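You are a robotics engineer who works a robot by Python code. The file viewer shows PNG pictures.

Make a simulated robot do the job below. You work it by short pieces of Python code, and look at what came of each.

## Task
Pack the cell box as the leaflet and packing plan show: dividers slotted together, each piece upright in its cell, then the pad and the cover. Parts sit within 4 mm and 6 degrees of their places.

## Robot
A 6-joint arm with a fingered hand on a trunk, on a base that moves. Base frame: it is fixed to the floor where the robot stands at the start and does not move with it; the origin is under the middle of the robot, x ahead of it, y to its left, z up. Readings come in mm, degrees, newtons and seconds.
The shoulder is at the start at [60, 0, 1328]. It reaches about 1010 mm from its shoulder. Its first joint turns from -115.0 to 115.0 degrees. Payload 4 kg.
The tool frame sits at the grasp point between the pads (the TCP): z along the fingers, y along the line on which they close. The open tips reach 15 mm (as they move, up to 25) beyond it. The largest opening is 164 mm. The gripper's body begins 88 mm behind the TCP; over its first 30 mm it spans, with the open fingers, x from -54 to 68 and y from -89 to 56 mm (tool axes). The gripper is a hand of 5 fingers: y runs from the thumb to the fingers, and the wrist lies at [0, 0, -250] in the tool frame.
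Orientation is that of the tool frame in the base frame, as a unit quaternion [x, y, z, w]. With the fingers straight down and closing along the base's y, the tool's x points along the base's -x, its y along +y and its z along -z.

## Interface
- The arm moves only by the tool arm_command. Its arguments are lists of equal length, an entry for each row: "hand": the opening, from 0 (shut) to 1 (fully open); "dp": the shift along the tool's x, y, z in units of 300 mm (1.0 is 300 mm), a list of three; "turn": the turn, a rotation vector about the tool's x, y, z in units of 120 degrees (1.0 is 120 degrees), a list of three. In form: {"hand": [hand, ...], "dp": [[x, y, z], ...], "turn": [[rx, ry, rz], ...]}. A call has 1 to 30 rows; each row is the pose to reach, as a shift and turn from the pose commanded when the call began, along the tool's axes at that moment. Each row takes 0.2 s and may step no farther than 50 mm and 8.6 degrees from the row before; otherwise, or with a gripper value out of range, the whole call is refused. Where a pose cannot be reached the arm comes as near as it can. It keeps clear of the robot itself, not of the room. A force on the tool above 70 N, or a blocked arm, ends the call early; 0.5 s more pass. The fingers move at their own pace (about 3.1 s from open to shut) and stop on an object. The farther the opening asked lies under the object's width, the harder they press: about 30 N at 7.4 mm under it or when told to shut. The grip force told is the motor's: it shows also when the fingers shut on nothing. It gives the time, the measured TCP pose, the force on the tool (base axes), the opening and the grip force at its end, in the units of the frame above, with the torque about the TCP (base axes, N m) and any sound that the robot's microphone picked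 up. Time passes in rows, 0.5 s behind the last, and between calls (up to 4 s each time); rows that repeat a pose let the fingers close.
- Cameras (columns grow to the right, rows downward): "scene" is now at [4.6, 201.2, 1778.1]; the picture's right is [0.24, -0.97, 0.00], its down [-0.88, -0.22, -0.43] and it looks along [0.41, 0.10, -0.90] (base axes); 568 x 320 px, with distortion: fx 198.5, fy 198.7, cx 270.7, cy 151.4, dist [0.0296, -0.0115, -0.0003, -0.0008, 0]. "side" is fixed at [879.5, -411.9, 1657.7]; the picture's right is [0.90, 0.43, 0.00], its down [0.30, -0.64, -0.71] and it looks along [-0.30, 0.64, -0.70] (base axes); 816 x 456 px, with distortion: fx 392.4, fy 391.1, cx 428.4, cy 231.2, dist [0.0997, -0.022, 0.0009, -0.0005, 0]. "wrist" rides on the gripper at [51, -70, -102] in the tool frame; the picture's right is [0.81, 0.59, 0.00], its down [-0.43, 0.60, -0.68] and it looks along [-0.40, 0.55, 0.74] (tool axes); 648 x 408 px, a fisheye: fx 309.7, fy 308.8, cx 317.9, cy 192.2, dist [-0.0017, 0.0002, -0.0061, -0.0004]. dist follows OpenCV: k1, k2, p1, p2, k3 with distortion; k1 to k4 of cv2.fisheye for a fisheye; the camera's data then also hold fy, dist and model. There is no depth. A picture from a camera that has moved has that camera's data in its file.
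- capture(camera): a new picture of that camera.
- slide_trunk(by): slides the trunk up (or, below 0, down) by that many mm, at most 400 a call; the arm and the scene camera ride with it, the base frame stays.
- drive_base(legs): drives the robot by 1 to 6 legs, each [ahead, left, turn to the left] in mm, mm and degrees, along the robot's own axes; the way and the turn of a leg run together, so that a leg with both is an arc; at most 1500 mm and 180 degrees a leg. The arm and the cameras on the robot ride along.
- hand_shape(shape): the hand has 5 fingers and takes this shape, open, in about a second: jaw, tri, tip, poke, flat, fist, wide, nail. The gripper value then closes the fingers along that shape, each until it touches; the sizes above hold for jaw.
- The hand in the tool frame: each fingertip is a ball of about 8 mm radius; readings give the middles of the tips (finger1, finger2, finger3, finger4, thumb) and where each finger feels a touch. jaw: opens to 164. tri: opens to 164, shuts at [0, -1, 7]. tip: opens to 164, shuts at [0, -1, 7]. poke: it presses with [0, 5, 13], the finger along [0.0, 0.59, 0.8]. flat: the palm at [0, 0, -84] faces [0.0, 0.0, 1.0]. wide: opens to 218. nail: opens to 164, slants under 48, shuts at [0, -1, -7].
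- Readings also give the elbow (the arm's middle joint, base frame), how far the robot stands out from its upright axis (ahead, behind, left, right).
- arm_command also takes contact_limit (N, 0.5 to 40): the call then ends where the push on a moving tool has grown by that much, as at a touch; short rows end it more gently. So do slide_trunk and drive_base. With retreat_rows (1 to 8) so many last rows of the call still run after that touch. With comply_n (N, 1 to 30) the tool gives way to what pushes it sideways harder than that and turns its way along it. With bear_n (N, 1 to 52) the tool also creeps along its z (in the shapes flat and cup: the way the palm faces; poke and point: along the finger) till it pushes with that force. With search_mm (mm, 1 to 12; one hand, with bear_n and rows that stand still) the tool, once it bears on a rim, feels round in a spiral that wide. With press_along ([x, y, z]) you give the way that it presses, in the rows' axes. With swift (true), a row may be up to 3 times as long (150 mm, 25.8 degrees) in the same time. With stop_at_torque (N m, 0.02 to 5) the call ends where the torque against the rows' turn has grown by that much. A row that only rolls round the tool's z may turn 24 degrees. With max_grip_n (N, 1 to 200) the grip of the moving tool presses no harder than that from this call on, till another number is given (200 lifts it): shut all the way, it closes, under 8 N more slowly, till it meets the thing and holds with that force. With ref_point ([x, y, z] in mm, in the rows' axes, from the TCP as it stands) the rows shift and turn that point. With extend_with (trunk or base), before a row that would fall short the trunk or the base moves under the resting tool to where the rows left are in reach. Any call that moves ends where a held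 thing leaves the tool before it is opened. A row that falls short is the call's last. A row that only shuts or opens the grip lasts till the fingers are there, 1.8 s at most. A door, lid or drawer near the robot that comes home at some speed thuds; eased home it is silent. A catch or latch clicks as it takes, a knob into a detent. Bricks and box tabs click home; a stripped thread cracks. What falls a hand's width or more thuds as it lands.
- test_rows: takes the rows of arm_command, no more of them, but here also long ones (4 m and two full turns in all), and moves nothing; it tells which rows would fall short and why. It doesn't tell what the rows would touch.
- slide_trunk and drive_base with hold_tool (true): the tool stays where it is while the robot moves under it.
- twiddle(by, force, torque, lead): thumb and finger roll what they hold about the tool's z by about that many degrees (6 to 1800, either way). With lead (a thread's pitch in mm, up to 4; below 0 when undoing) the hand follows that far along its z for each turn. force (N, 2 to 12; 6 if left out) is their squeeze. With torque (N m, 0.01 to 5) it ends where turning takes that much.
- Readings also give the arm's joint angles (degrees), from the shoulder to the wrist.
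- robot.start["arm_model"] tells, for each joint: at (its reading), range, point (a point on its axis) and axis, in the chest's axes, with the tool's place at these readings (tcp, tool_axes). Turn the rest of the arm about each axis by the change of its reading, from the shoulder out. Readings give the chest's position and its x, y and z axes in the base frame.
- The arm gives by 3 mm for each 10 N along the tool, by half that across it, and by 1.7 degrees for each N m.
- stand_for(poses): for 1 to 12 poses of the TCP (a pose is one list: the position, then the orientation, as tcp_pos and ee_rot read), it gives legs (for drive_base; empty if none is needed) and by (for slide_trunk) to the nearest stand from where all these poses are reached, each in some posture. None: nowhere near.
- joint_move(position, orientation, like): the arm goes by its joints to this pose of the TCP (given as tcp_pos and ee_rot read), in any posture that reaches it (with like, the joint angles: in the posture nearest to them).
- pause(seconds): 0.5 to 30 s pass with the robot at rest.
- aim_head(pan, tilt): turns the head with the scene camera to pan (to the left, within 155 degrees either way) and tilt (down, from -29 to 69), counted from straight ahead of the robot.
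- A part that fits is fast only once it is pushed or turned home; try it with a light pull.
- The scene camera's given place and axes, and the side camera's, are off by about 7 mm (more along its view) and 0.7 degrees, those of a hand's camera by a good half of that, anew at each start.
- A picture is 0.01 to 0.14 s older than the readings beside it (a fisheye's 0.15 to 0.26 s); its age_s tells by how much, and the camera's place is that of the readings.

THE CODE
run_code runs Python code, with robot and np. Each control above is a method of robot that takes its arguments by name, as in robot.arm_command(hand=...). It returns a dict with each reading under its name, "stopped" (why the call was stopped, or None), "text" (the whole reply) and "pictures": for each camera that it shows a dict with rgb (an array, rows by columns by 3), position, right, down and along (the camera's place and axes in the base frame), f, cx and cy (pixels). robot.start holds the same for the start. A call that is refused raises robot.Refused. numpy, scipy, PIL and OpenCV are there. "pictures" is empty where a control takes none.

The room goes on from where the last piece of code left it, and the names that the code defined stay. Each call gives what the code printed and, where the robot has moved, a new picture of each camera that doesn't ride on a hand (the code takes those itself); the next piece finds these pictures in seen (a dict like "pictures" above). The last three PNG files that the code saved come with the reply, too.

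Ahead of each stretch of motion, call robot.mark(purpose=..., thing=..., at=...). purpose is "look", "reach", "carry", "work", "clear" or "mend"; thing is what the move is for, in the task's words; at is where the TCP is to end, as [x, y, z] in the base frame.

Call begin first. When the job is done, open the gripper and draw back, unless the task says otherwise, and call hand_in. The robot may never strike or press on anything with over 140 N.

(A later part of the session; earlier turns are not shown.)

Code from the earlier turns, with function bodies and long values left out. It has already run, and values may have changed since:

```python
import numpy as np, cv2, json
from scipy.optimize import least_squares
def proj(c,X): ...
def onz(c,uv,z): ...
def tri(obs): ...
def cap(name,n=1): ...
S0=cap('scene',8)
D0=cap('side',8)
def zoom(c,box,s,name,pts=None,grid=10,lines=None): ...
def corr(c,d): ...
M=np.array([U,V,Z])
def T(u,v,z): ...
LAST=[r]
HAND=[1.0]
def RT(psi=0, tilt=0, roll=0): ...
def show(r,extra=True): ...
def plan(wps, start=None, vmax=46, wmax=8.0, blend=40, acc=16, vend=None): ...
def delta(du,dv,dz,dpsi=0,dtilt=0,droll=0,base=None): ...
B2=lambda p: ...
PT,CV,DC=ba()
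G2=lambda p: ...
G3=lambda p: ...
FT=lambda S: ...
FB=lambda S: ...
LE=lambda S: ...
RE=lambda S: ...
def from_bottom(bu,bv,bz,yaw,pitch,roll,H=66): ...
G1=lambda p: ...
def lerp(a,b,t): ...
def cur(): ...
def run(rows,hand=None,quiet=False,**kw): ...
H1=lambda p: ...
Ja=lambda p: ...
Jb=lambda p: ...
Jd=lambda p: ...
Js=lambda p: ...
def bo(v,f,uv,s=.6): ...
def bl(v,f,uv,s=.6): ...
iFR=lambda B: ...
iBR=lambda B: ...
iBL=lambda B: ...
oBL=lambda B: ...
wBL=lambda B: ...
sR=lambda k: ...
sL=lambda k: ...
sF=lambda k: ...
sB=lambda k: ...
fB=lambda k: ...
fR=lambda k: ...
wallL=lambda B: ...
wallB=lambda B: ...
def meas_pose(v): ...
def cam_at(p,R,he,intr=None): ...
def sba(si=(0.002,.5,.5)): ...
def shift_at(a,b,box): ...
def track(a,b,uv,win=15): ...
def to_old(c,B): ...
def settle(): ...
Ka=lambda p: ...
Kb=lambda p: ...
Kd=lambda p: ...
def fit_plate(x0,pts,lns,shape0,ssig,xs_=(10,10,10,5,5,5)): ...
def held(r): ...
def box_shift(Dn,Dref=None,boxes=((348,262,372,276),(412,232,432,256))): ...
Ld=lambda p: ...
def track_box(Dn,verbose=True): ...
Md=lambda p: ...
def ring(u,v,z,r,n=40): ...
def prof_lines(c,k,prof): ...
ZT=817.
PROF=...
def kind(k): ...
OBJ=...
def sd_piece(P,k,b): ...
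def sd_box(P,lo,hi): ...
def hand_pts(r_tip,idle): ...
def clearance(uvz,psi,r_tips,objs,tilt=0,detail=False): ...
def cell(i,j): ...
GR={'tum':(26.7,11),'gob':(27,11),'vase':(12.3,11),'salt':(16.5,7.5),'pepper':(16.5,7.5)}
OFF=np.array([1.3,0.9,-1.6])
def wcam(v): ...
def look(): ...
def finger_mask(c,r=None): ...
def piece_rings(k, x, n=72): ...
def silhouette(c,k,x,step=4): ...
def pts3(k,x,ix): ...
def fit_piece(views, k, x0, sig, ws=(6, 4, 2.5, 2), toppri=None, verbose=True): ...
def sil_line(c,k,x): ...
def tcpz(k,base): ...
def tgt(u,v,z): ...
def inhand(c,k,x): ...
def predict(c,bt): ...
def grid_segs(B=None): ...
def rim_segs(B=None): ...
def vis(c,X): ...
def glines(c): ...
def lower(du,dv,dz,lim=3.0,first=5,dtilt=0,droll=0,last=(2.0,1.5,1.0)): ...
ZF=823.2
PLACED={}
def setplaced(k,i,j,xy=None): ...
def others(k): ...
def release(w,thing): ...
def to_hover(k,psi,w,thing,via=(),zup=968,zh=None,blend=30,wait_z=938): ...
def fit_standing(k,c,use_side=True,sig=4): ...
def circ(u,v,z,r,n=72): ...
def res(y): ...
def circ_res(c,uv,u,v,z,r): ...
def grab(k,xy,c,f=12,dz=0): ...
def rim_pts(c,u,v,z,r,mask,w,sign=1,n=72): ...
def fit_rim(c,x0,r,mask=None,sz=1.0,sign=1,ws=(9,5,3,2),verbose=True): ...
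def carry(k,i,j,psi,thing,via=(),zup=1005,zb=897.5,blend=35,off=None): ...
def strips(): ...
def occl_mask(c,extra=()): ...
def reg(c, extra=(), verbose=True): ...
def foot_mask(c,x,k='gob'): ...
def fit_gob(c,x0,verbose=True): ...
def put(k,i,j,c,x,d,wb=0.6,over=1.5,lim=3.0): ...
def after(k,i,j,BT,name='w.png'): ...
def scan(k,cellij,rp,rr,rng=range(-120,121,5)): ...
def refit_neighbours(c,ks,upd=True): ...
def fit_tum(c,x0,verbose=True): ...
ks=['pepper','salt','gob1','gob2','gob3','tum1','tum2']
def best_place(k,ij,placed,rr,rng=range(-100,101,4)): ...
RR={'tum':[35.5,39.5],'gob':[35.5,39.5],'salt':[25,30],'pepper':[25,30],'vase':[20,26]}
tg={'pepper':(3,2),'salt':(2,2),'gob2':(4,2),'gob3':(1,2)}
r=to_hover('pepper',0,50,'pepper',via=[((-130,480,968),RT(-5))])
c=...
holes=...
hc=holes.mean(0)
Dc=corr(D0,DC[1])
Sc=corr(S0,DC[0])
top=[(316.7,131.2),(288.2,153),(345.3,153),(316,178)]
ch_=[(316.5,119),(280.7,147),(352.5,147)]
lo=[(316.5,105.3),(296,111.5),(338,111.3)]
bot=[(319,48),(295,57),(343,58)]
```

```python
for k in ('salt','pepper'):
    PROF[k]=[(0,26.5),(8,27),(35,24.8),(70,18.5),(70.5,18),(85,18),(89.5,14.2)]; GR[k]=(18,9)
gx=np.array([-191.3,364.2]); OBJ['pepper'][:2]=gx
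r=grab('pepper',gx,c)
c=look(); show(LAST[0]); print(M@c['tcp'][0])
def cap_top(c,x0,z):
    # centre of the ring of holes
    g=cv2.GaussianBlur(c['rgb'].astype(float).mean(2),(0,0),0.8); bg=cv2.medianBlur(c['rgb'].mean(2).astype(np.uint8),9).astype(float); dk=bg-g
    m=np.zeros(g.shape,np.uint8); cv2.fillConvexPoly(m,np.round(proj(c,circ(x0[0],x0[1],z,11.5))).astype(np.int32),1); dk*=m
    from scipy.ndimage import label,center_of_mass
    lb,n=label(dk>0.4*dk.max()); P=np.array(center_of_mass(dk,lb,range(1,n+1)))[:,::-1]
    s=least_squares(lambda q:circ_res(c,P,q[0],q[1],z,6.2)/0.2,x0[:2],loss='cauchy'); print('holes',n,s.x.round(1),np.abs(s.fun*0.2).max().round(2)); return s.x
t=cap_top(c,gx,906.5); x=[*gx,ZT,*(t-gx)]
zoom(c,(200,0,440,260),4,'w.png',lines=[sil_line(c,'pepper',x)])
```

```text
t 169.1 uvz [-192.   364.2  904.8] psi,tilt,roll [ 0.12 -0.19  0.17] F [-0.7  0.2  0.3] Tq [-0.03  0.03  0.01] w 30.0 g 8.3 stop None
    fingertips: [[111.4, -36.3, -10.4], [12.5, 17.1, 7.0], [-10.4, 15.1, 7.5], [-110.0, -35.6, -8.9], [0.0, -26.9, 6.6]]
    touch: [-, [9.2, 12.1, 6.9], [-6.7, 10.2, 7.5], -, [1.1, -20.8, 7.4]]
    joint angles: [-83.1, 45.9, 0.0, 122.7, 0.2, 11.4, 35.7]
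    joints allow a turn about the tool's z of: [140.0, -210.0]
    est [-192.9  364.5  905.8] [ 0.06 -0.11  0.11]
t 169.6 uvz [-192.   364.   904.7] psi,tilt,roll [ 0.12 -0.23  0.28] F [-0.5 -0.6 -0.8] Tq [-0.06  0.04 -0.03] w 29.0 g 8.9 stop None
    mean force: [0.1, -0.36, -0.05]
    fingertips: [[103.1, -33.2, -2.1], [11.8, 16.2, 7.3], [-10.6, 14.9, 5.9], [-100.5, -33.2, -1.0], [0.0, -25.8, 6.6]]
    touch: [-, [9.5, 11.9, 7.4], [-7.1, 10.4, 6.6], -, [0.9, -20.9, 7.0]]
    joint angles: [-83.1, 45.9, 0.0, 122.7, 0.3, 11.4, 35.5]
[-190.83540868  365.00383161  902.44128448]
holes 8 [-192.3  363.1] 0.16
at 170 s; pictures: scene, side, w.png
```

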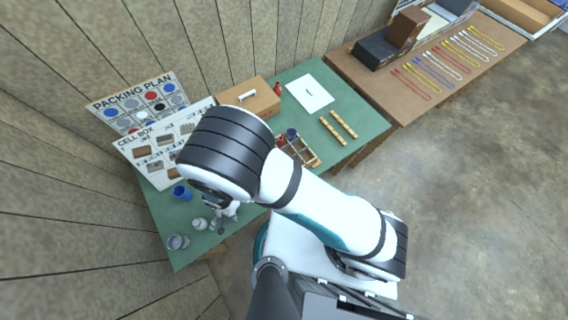

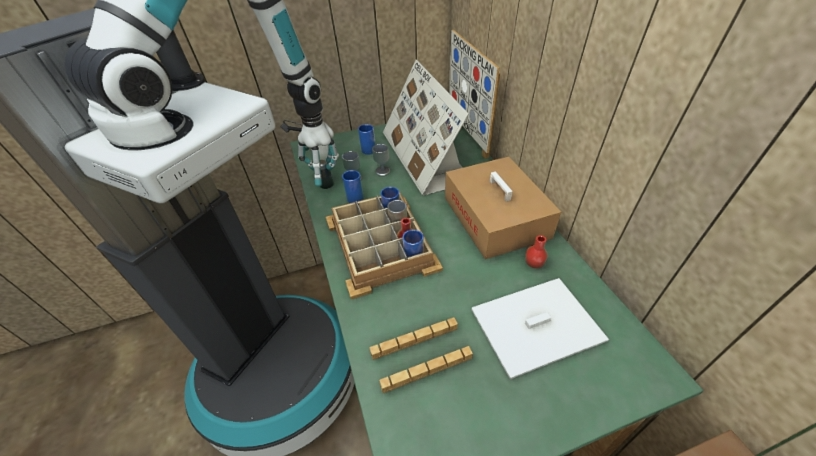

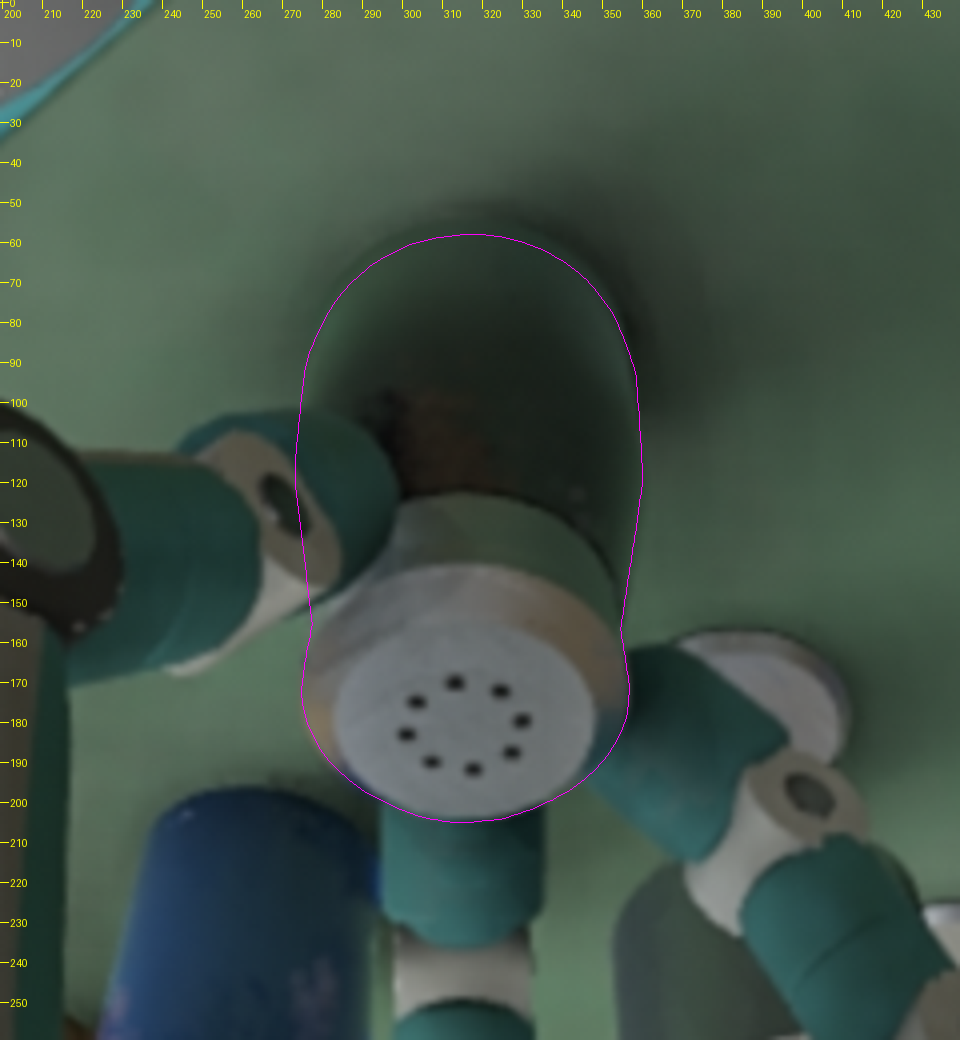

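```python
BT=inhand(c,'pepper',x); print(np.round(BT,1))
r=carry('pepper',3,2,0,'pepper',via=[((-110,450,1020),RT(0))],zup=1020,zb=897,blend=45)
c=look(); show(LAST[0]); x0=predict(c,BT); print(np.round(x0,1),M@c['tcp'][0]); t=cap_top(c,np.array(x0[:2])+x0[3:5],x0[2]+89.5)
m=finger_mask(c); x=fit_piece([(c,m,0.6,3,1)],'pepper',x0,[4,4,0.3,9,9],toppri=(t,0.1)); d=reg(c,[('pepper',x)]); print('off',(cell(3,2)+d-x[:2]).round(1))
zoom(c,(120,0,520,260),3.5,'w.png',lines=[sil_line(c,'pepper',x)]+glines(c))
D=cap('side',8); Dc=corr(D,DC[1]); zoom(Dc,(340,170,440,280),9,'s.png',lines=[sil_line(Dc,'pepper',x)])
```

```text
[[ 0.7 -0.5 85.4]
 [ 1.5 -1.9 -4.1]]
t 173.4 uvz [176.7 450.4 985.4] psi,tilt,roll [ 0.12 -0.19  0.17] F [ 1.   0.2 -1.3] Tq [ 0.02 -0.01  0.02] w 29.6 g 11.7 stop None
    fingertips: [[88.7, -28.7, 5.0], [10.7, 16.6, 6.1], [-11.0, 14.5, 6.7], [-89.2, -29.1, 4.5], [0.3, -25.9, 6.0]]
    touch: [-, [9.3, 13.8, 7.7], [-7.4, 10.2, 6.9], -, [1.2, -21.8, 6.0]]
    joint angles: [-29.0, 35.5, 0.0, 121.6, 0.1, 22.9, -18.3]
    joints allow a turn about the tool's z of: [190.0, -150.0]
    est [177.  452.5 985.9] [ 0.04 -0.06  0.05]
t 173.9 uvz [176.8 450.5 985.3] psi,tilt,roll [ 0.12 -0.19  0.17] F [ 1.1 -0.1 -0.7] Tq [-0.01 -0.01  0.03] w 29.6 g 12.2 stop None
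    mean force: [-0.16, 0.59, -1.44]
    fingertips: [[88.7, -28.7, 5.0], [10.7, 16.6, 6.1], [-11.0, 14.5, 6.7], [-89.2, -29.1, 4.5], [0.3, -25.9, 6.0]]
    touch: [-, [8.6, 13.5, 7.4], [-7.4, 10.5, 7.4], -, [1.0, -21.5, 6.0]]
    joint angles: [-29.0, 35.5, 0.0, 121.6, 0.2, 22.9, -18.4]
[178.4 451.  897.4  -1.   -1.3] [178.80721127 451.60937153 982.84080284]
holes 8 [177.7 450.3] 0.25
pepper bottom [176.8 448.1 897.6] top offset [1.  2.2] n [66] inl 0.92 sd [0.1 0.1 0.2 0.1 0.2]
grid shift [ 0.5 -1.6] n [23, 16] iqr [np.float64(0.9), np.float64(0.8)]
off [2.2 2.7]
at 174 s; pictures: scene, side, w.png, s.png
```

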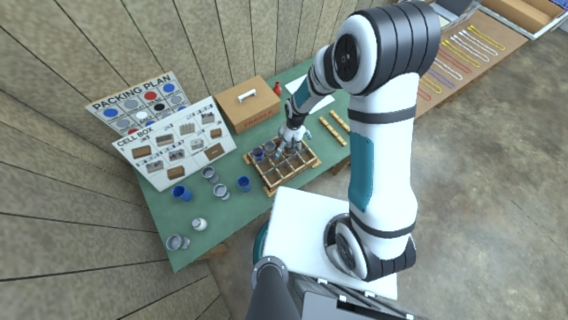

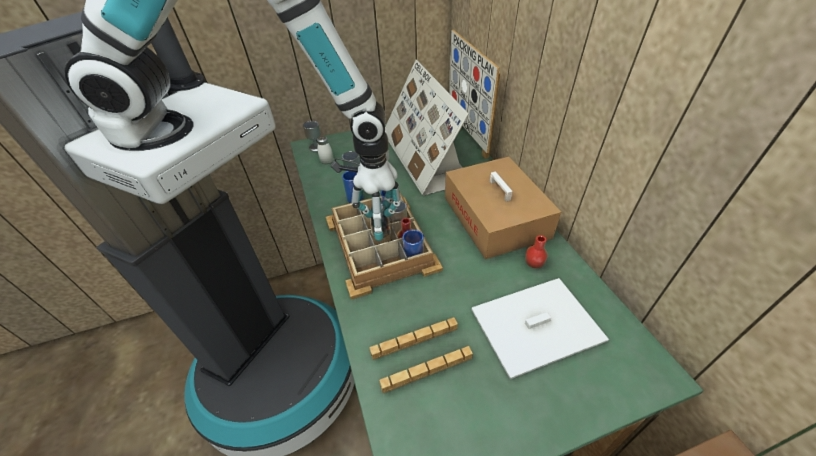

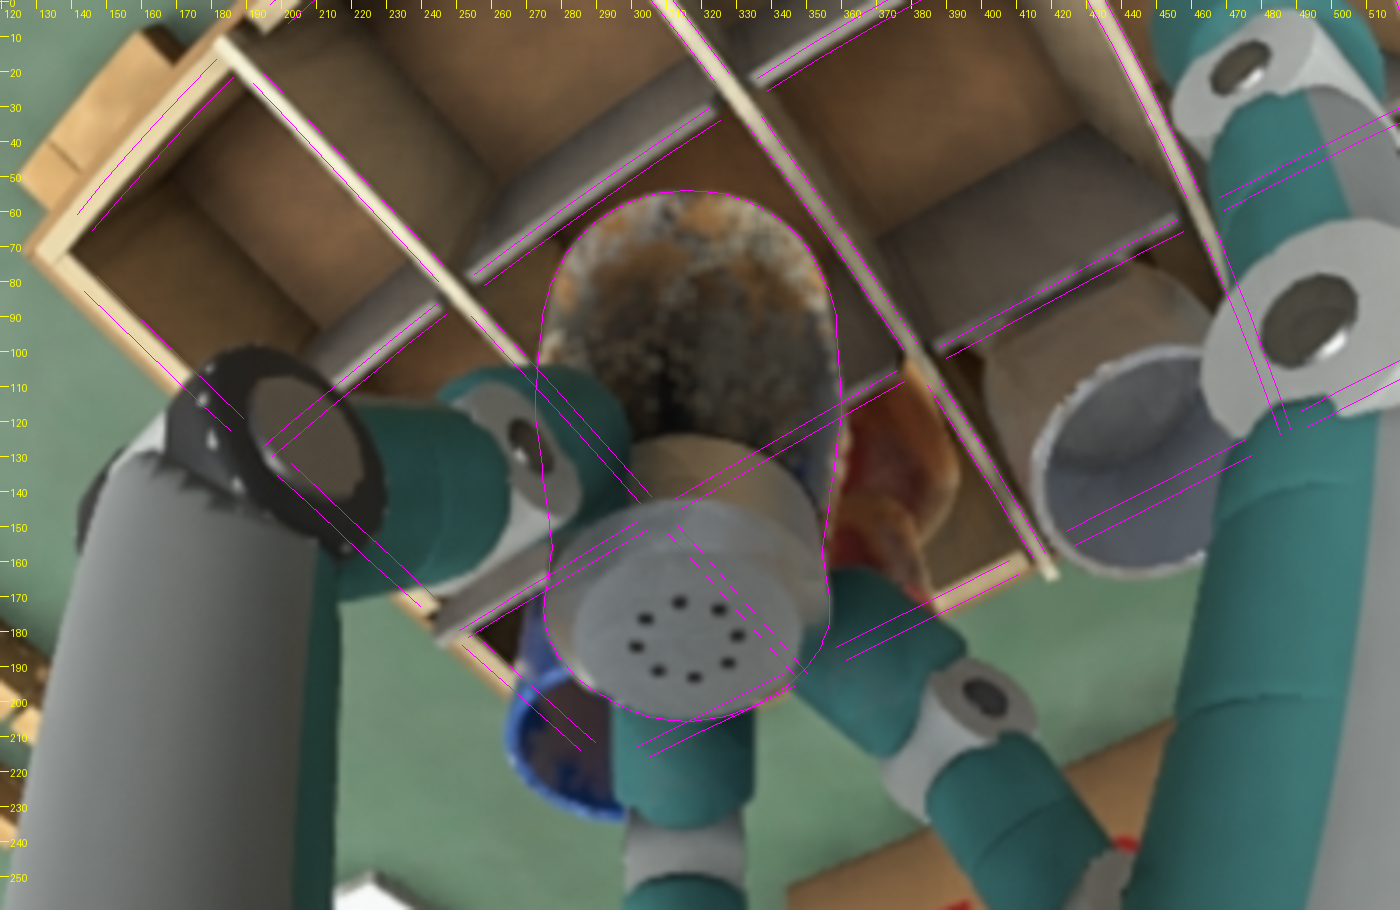

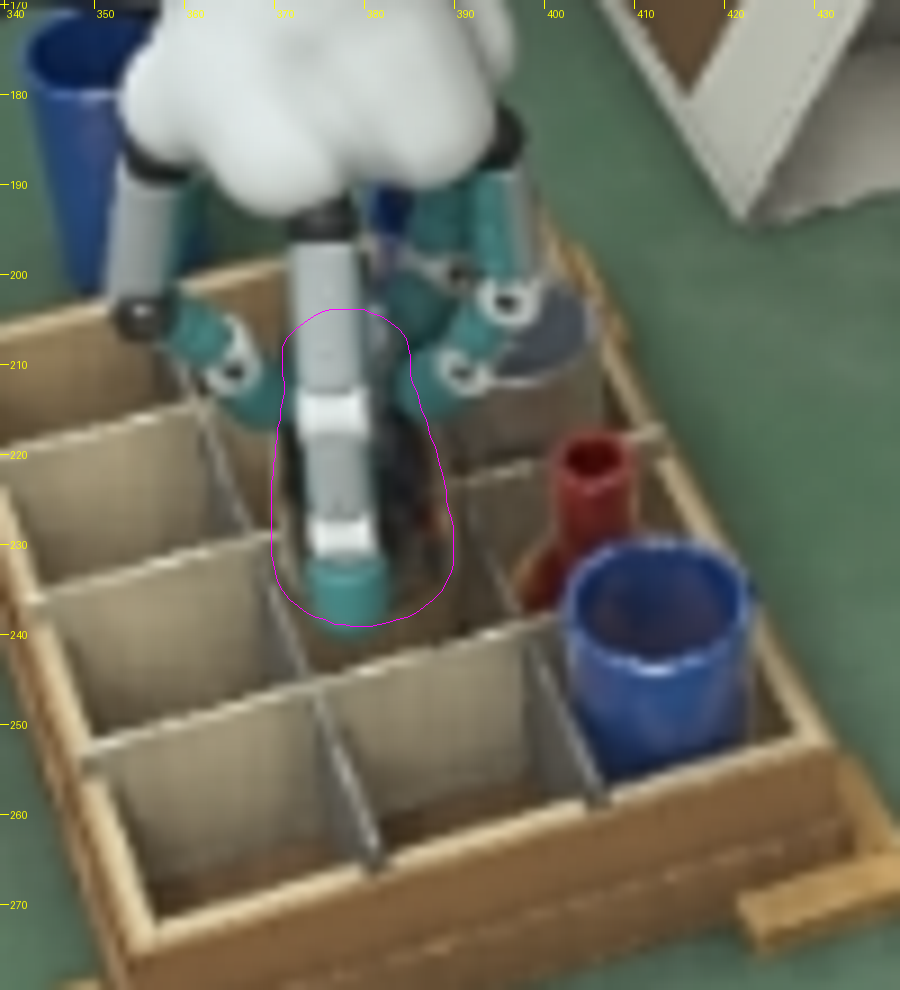

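```python
for k in ('salt','pepper'): PROF[k]=[(0,27.5),(8,27.3),(35,24.8),(70,18.5),(70.5,18),(85,18),(89.5,14.2)]
x=fit_piece([(c,m,0.6,3,1)],'pepper',x0,[4,4,0.3,9,9],toppri=(t,0.1))
BT=inhand(c,'pepper',x)
r=put('pepper',3,2,c,x,d*0.8,wb=0.9,over=1.3)
c=after('pepper',3,2,BT); x0=predict(c,BT); t=cap_top(c,np.array(x0[:2])+x0[3:5],x0[2]+89.5)
```

```text
pepper bottom [177.6 449.1 897.5] top offset [0.2 1.1] n [66] inl 0.89 sd [0.1 0.1 0.2 0.1 0.2]
shift [1.3 1.8] [1.6 0.5] -76.6
t 178.5 uvz [178.8 452.  910.6] psi,tilt,roll [ 0.12 -0.19  0.17] F [-0.4  0.4 -1.4] Tq [ 0.01 -0.01 -0.02] w 30.2 g 11.8 stop stopped in row 19: the force on the tool changed by as much as was asked; the commanded pose now lies on the row's line, as far along as the tool got
    fingertips: [[88.7, -28.7, 5.0], [12.6, 16.7, 7.2], [-11.0, 14.5, 6.7], [-89.2, -29.1, 4.5], [0.3, -25.9, 6.0]]
    touch: [-, [10.1, 12.5, 6.9], [-7.2, 9.9, 7.5], -, [0.2, -20.4, 6.0]]
    joint angles: [-28.8, 47.0, 0.0, 117.3, 0.3, 15.6, -18.7]
    joints allow a turn about the tool's z of: [190.0, -150.0]
    stopped in row 19: the force on the tool changed by as much as was asked; the commanded pose now lies on the row's line, as far along as the tool got
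    est [178.7 452.7 910.6] [ 0.06 -0.1   0.09]
t 179.0 uvz [178.8 452.  910.5] psi,tilt,roll [ 0.12 -0.19  0.17] F [-0.7  0.   0.2] Tq [0.05 0.01 0.  ] w 30.6 g 11.9 stop None
    mean force: [-0.23, 0.11, 0.15]
    fingertips: [[88.7, -28.7, 5.0], [12.6, 16.7, 7.2], [-11.0, 14.5, 6.7], [-89.2, -29.1, 4.5], [0.3, -25.9, 6.0]]
    touch: [-, [9.1, 12.5, 5.9], [-7.0, 9.7, 6.6], -, [1.0, -20.2, 6.0]]
    joint angles: [-28.8, 47.0, 0.0, 117.3, 0.3, 15.6, -18.7]
grid shift [-0.3 -1.5] n [21, 15] iqr [np.float64(0.6), np.float64(0.7)]
pred [178.9 450.4 822.6   0.3   1.1] bottom off [ 0.7 -0.4]
holes 8 [179.  451.9] 0.13
at 179 s; pictures: scene, side, w.png
```

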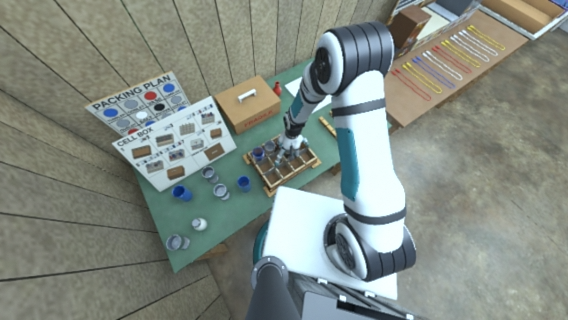

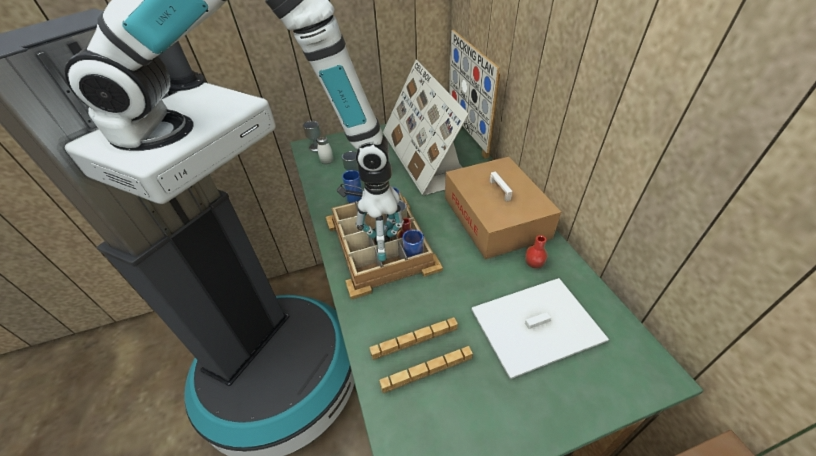

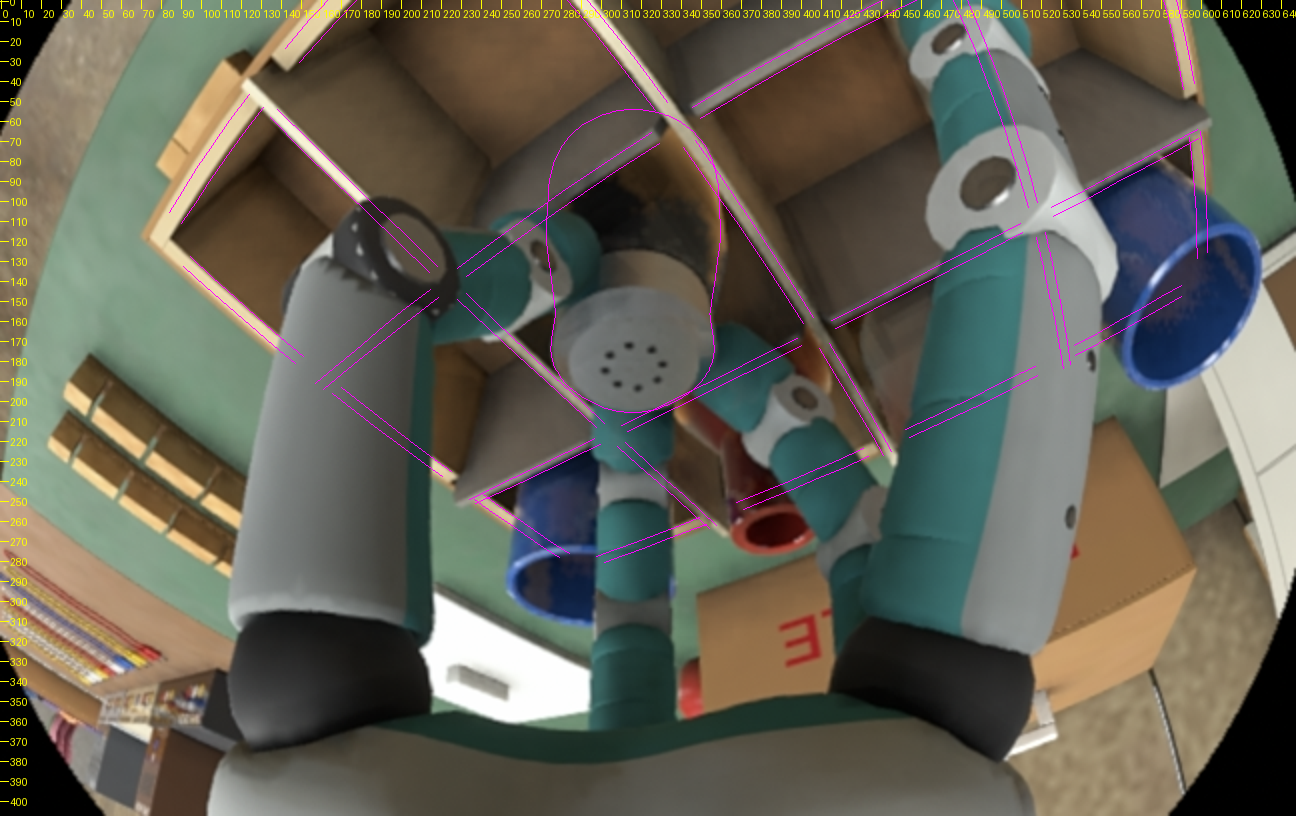

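```python
setplaced('pepper',3,2); OBJ['tum2'][:2]=(-83.5,433.5); OBJ['tum1'][:2]=(-338.5,552)
scan('salt',(2,2),[26,33],[26,30],range(-60,61,5))
```

```text
pick  -60:23g1 -55:26g1 -50:28g1 -45:24g1 -40:16g1 -35:9g1 -30:1g1 20:9g1 25:16g1 30:14g2 35:8g2 40:5g2 45:5g2 50:8g2 55:14g2 60:19g1
place -5:1.9g4 0:3.7bx 5:1.7g4
at 179 s; pictures: none, as the robot has not moved
```

```python
r=release(44,'pepper'); show(r)
r=to_hover('salt',27,52,'salt',via=[((-120,450,968),RT(15))],zh=929)
if r:
    c=look(); print(M@c['tcp'][0]); o=OBJ['salt']; t=cap_top(c,o[:2],906.5)
    L=[sil_line(c,'salt',[*t,ZT,0,0])]+refit_neighbours(c,['tum2','gob2','gob3','gob1','tum1'])
    zoom(c,(0,0,648,408),2,'w.png',lines=L)
```

```text
t 180.5 uvz [178.8 452.  910.5] psi,tilt,roll [ 0.12 -0.19  0.17] F [0.3 0.3 0. ] Tq [-0.01 -0.01  0.01] w 46.8 g 0.1 stop None
    mean force: [-0.23, 0.06, 0.19]
    fingertips: [[111.2, -36.5, -9.1], [17.9, 25.0, 6.3], [-18.0, 24.0, 7.5], [-111.8, -36.3, -10.0], [0.3, -31.1, 5.8]]
    joint angles: [-28.8, 47.0, 0.0, 117.3, 0.2, 15.6, -18.6]
    joints allow a turn about the tool's z of: [190.0, -150.0]
t 184.8 uvz [-334.4  394.1  934. ] psi,tilt,roll [26.73  0.15 -0.21] F [-0.1  1.   0.1] Tq [ 0.01 -0.01  0.  ] w 51.5 g 0.0 stop None
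    fingertips: [[111.2, -36.5, -9.1], [19.9, 28.5, 6.4], [-20.5, 27.3, 7.4], [-109.8, -35.2, -7.5], [-0.1, -34.7, 7.0]]
    joint angles: [-93.9, 49.5, 0.0, 103.3, 0.3, 26.7, 19.7]
    joints allow a turn about the tool's z of: [150.0, -190.0]
    est [-333.8  392.6  931.6] [26.92  0.04 -0.06]
[-332.79389291  394.7005284   931.59936601]
holes 8 [-334.3  393.7] 0.15
tum2 rim [-70.7 438.2 906.9] moved [12.8  4.7]
tum1 rim [-338.1  548.7  912.3] moved [ 0.4 -3.3]
at 185 s; pictures: scene, side, w.png
```

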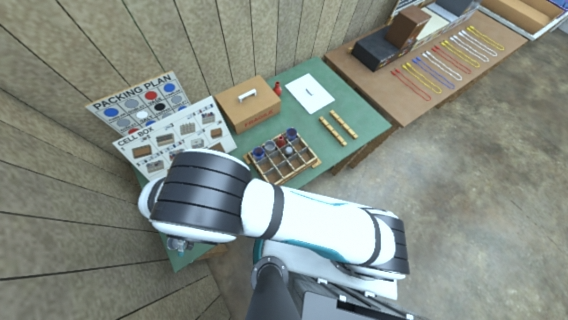

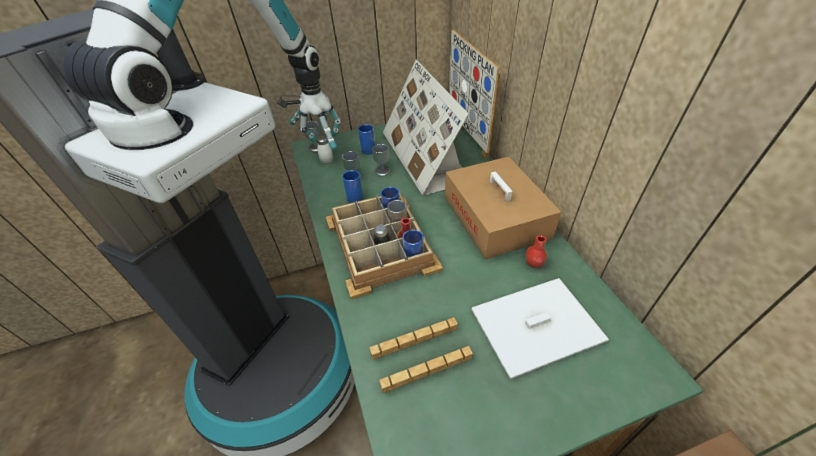

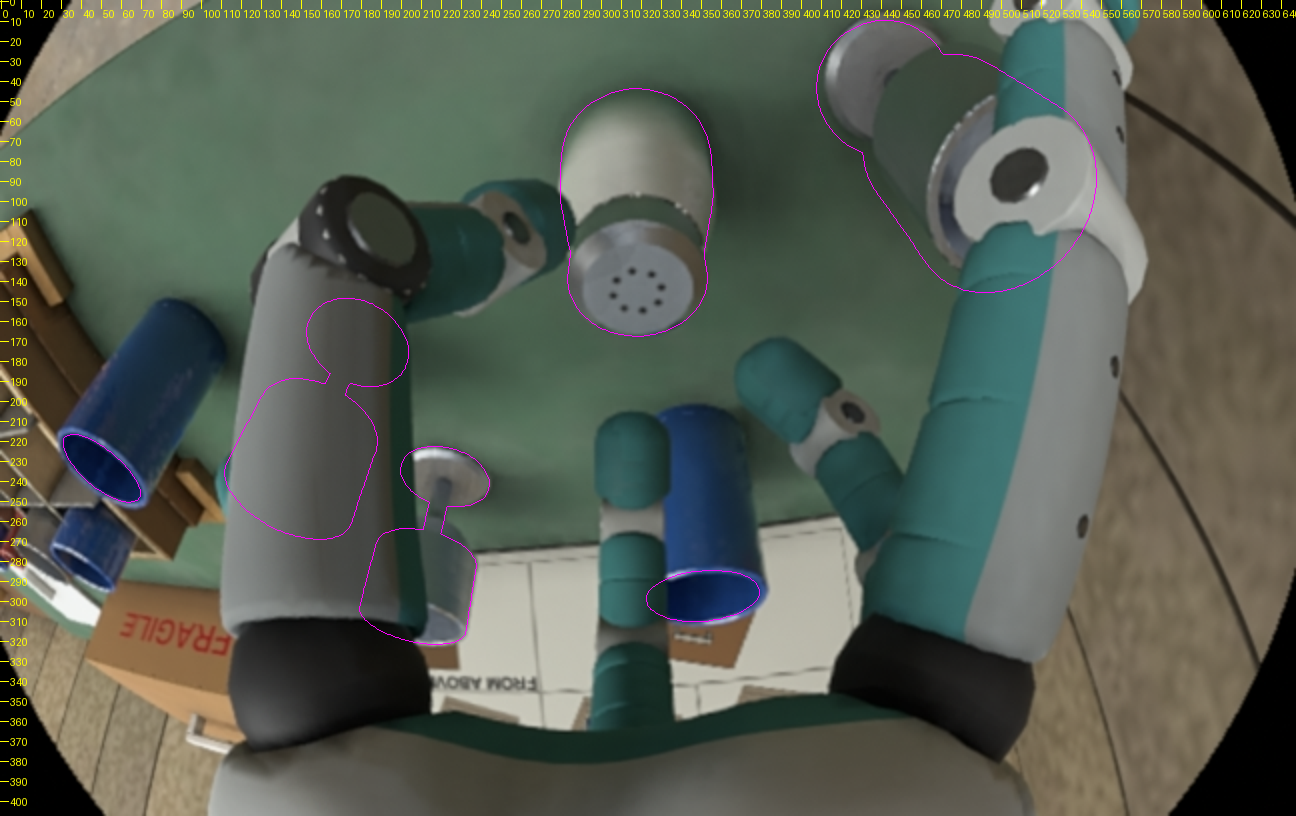

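```python
def grab(k,xy,c,f=12,dz=0):
    p=M@c['tcp'][0]; R=c['tcp'][1]; off=M@(R@np.array([0,1.0,0])); dm=0.6*(M@(c['tcp'][0]-T(*OFF)-cur()[0]))
    w=delta(xy[0]+off[0]-p[0]+dm[0],xy[1]+off[1]-p[1]+dm[1],tcpz(k,ZT)+dz-p[2]+dm[2]); rows=plan([(M@w[0],w[1])])
    return run(rows+[rows[-1]],[HAND[0]]*len(rows)+[0.0],max_grip_n=f)
gx=t.copy(); OBJ['salt'][:2]=gx; OBJ['gob1'][:2]+=(-3,-0.5)
r=grab('salt',gx,c,dz=0.5)
c=look(); show(LAST[0]); print(M@c['tcp'][0])
t=cap_top(c,gx,906.5); m=finger_mask(c); x=fit_piece([(c,m,0.6,3,0.6)],'salt',[*gx,ZT,*(t-gx)],[1.5,1.5,0.3,9,9],toppri=(t,0.1))
zoom(c,(200,0,440,260),4,'w.png',lines=[sil_line(c,'salt',x)])
```

```text
t 187.6 uvz [-335.5  395.5  907.2] psi,tilt,roll [26.73  0.16 -0.32] F [-0.4 -0.7  0.3] Tq [-0.04  0.02 -0.01] w 29.3 g 11.7 stop None
    fingertips: [[111.2, -36.5, -9.1], [13.0, 16.6, 8.0], [-10.5, 14.5, 7.1], [-110.5, -35.0, -7.9], [0.2, -26.9, 7.3]]
    touch: [-, [9.0, 12.9, 6.6], [-8.4, 9.5, 6.6], -, [1.4, -20.8, 7.5]]
    joint angles: [-94.0, 53.3, 0.0, 101.3, 0.3, 24.9, 19.8]
    joints allow a turn about the tool's z of: [150.0, -190.0]
    est [-335.8  393.9  906.3] [26.86  0.08 -0.14]
t 188.1 uvz [-335.5  395.5  906.9] psi,tilt,roll [26.73  0.15 -0.21] F [ 0.4  0.3 -0.5] Tq [-0.01  0.02  0.04] w 30.6 g 11.2 stop None
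    mean force: [-0.19, 0.21, -0.21]
    fingertips: [[102.5, -32.1, -1.0], [12.4, 17.5, 5.2], [-10.8, 15.0, 6.0], [-101.3, -32.5, -1.6], [0.1, -25.8, 5.2]]
    touch: [-, [8.7, 12.4, 5.7], [-8.3, 9.8, 6.0], -, [0.8, -22.1, 5.8]]
    joint angles: [-94.0, 53.3, 0.0, 101.3, 0.3, 24.9, 19.8]
[-334.10515218  396.59299221  904.37014102]
holes 8 [-333.8  395.4] 0.17
salt bottom [-335.4  395.1  817.3] top offset [1.6 0.4] n [45] inl 0.93 sd [0.1 0.2 0.2 0.2 0.2]
at 188 s; pictures: scene, side, w.png
```

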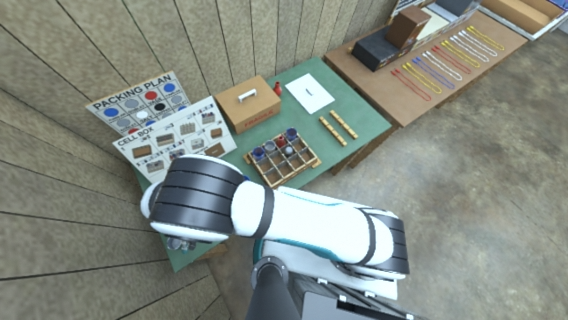

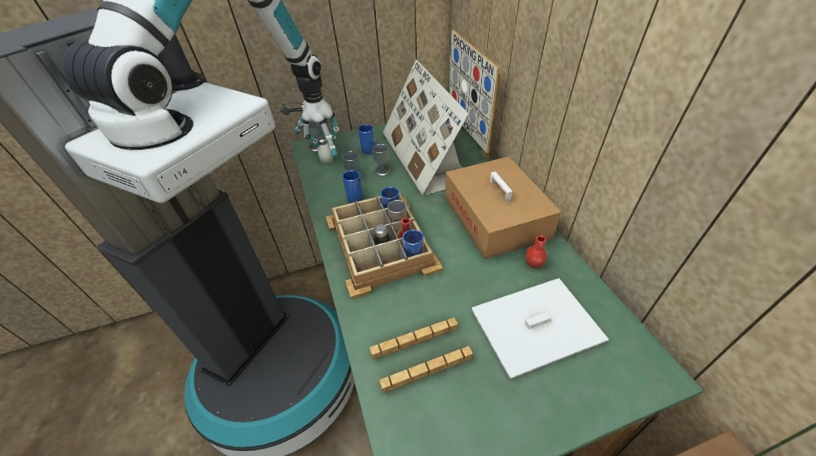

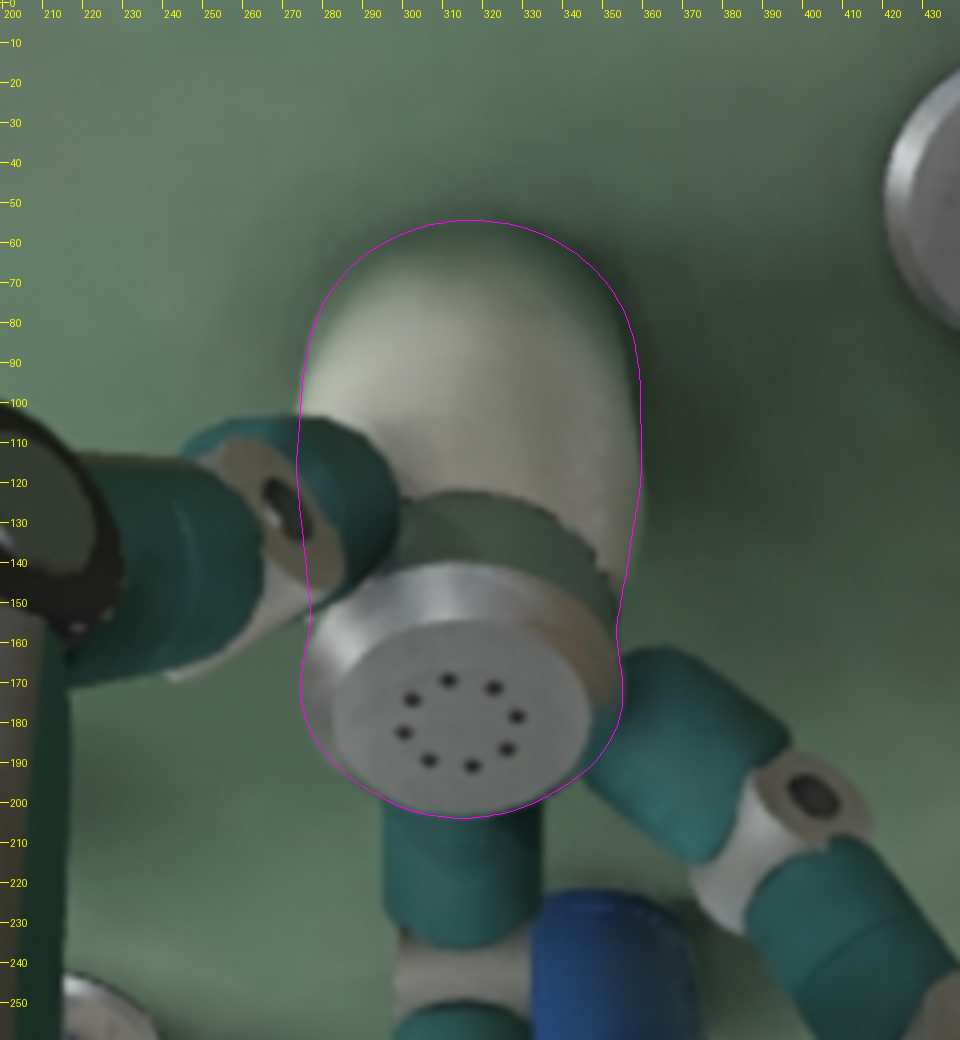

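```python
BT=inhand(c,'salt',x); print(np.round(BT,1))
r=carry('salt',2,2,0,'salt',via=[((-110,450,1021),RT(12))],zup=1021,zb=897,blend=45,off=np.array([0.5,1.5]))
c=look(); show(LAST[0]); x0=predict(c,BT); print(np.round(x0,1),M@c['tcp'][0]); t=cap_top(c,np.array(x0[:2])+x0[3:5],x0[2]+89.5)
m=finger_mask(c); x=fit_piece([(c,m,0.6,3,0.7)],'salt',x0,[3,3,0.3,9,9],toppri=(t,0.1)); d=reg(c,[('salt',x)]); print('off',(cell(2,2)+d-x[:2]).round(1))
zoom(c,(120,0,520,260),3.5,'w.png',lines=[sil_line(c,'salt',x)]+glines(c))
```

```text
[[ 1.6 -1.2 87.1]
 [ 0.3 -1.1 -2.5]]
t 192.2 uvz [112.  453.6 985.2] psi,tilt,roll [0.02 0.11 0.04] F [-0.6 -0.1 -1.8] Tq [ 0.01 -0.02  0.  ] w 30.2 g 12.2 stop None
    fingertips: [[89.1, -28.7, 5.1], [12.4, 17.5, 5.2], [-10.4, 15.4, 7.0], [-94.9, -31.6, 3.5], [0.1, -25.8, 5.2]]
    touch: [-, [9.1, 12.4, 5.9], [-8.1, 11.1, 7.4], -, [0.9, -20.3, 6.5]]
    joint angles: [-37.5, 34.2, 0.0, 124.0, 0.5, 21.7, -10.1]
    joints allow a turn about the tool's z of: [180.0, -160.0]
    est [111.7 453.3 985.8] [0.   0.03 0.01]
t 192.7 uvz [111.  454.  985.1] psi,tilt,roll [0.02 0.11 0.04] F [ 0.1 -0.5 -1.1] Tq [-0.01  0.    0.01] w 30.2 g 12.2 stop None
    mean force: [0.09, -0.22, -1.38]
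    fingertips: [[89.1, -28.7, 5.1], [12.4, 17.5, 5.2], [-10.4, 15.4, 7.0], [-94.9, -31.6, 3.5], [0.1, -25.8, 5.2]]
    touch: [-, [8.9, 11.9, 5.7], [-8.1, 10.8, 6.8], -, [0.2, -19.8, 6.4]]
    joint angles: [-37.5, 34.2, 0.0, 124.1, 0.5, 21.6, -10.1]
[111.1 453.2 896.    1.5   0.1] [112.86661029 454.4102683  983.08839496]
holes 8 [112.4 453.2] 0.13
salt bottom [112.8 452.9 896.1] top offset [-0.3  0.3] n [65] inl 0.94 sd [0.1 0.1 0.2 0.1 0.2]
grid shift [-0.9 -0.1] n [20, 20] iqr [np.float64(0.2), np.float64(0.8)]
off [-1.3 -0.5]
at 193 s; pictures: scene, side, w.png
```

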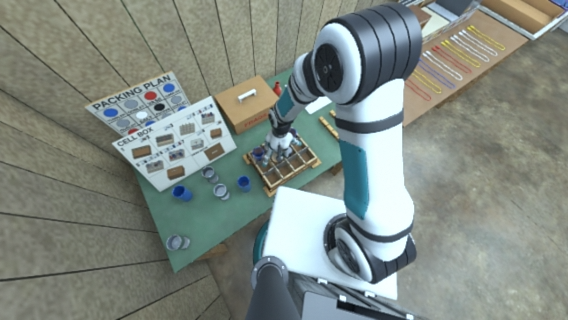

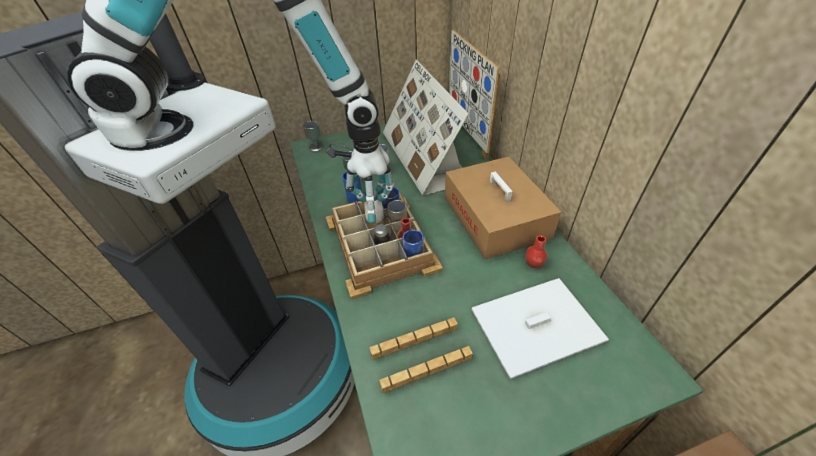

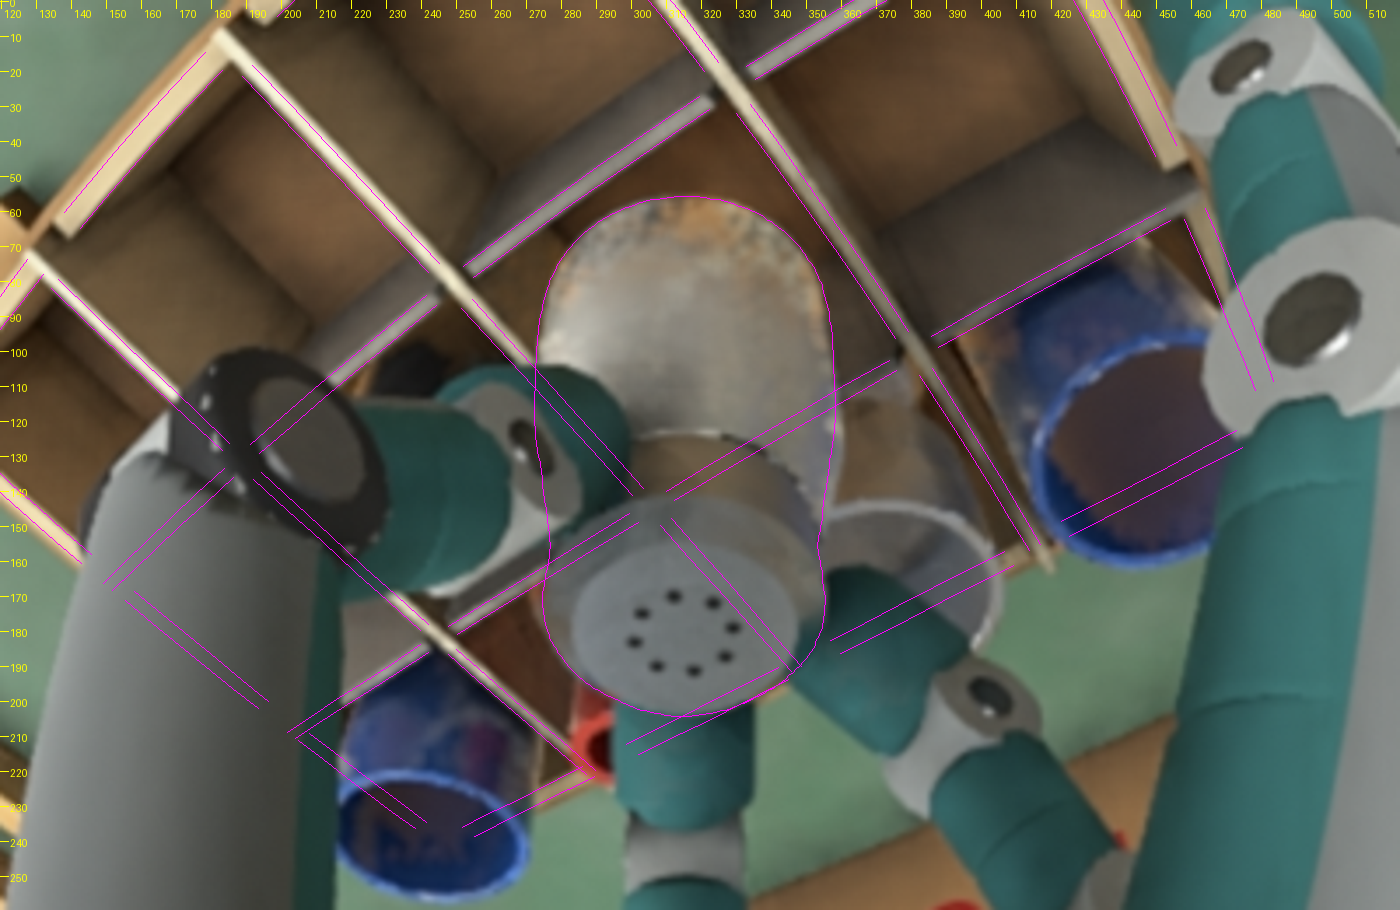

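```python
BT=inhand(c,'salt',x)
r=put('salt',2,2,c,x,d,wb=0.9,over=1.5)
c=after('salt',2,2,BT); x0=predict(c,BT); t=cap_top(c,np.array(x0[:2])+x0[3:5],x0[2]+89.5)
setplaced('salt',2,2)
scan('gob2',(4,2),[35.5,42],[35.5,39.5],range(-100,101,5))
scan('gob3',(4,2),[35.5,42],[35.5,39.5],range(-100,101,5))
```

```text
shift [-1.3 -0.5] [-1.4 -0.3] -75.2
t 196.8 uvz [109.9 454.1 912. ] psi,tilt,roll [0.02 0.11 0.04] F [-0.5  0.9 -0.1] Tq [ 0.03 -0.02  0.  ] w 30.2 g 12.0 stop None
    fingertips: [[89.1, -28.7, 5.1], [12.4, 17.5, 5.2], [-10.4, 15.4, 7.0], [-94.9, -31.6, 3.5], [0.1, -25.8, 5.2]]
    touch: [-, [9.2, 12.4, 6.2], [-7.8, 11.1, 7.6], -, [1.1, -20.0, 5.4]]
    joint angles: [-37.8, 45.8, 0.0, 120.2, 0.9, 13.9, -10.2]
    joints allow a turn about the tool's z of: [180.0, -160.0]
    est [110.2 453.3 911.1] [0.01 0.05 0.02]
t 197.3 uvz [109.9 454.1 911.9] psi,tilt,roll [0.02 0.11 0.04] F [ 0.3 -0.  -0.6] Tq [ 0.04 -0.    0.03] w 30.2 g 11.9 stop None
    mean force: [0.08, -0.07, -0.6]
    fingertips: [[89.1, -28.7, 5.1], [12.4, 17.5, 5.2], [-10.4, 15.4, 7.0], [-94.9, -31.6, 3.5], [0.1, -25.8, 5.2]]
    touch: [-, [9.2, 12.5, 5.7], [-7.8, 10.1, 6.5], -, [1.5, -20.3, 5.6]]
    joint angles: [-37.8, 45.8, 0.0, 120.2, 0.8, 13.9, -10.1]
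grid shift [-0.5 -0.3] n [21, 20] iqr [np.float64(1.9), np.float64(0.4)]
pred [111.1 452.7 822.3  -0.3   0.3] bottom off [-0.8  0.5]
holes 8 [110.7 453.1] 0.13
pick  -80:6g3 -75:14g3 -70:22t2 -65:22t2 -60:22t2 -55:23t2 -50:23g3 -45:21g3 -40:20g3 -35:19g3 -30:19g3 -25:16t2 -20:7t2 30:9t2 35:17t2 40:19g3 45:19g3 50:20g3 55:22g3 60:24g3 65:23t2 70:22t2 75:21t2 80:18g3 85:10g3 90:2g3
place 0:2.8t4 70:1.6t4 75:4.7pr 80:4.7t4
pick  -90:1lt -45:4g2 -40:12g2 -35:16t2 -30:9t1 -25:1t1 0:6t1 5:15t1 10:19g2 15:21g2 20:22g2 25:25g2 30:28g2 35:31g2 40:24g2 45:16g2 50:8g2
place 0:2.8t4 70:1.6t4 75:4.7pr 80:4.7t4
at 197 s; pictures: scene, side, w.png
```

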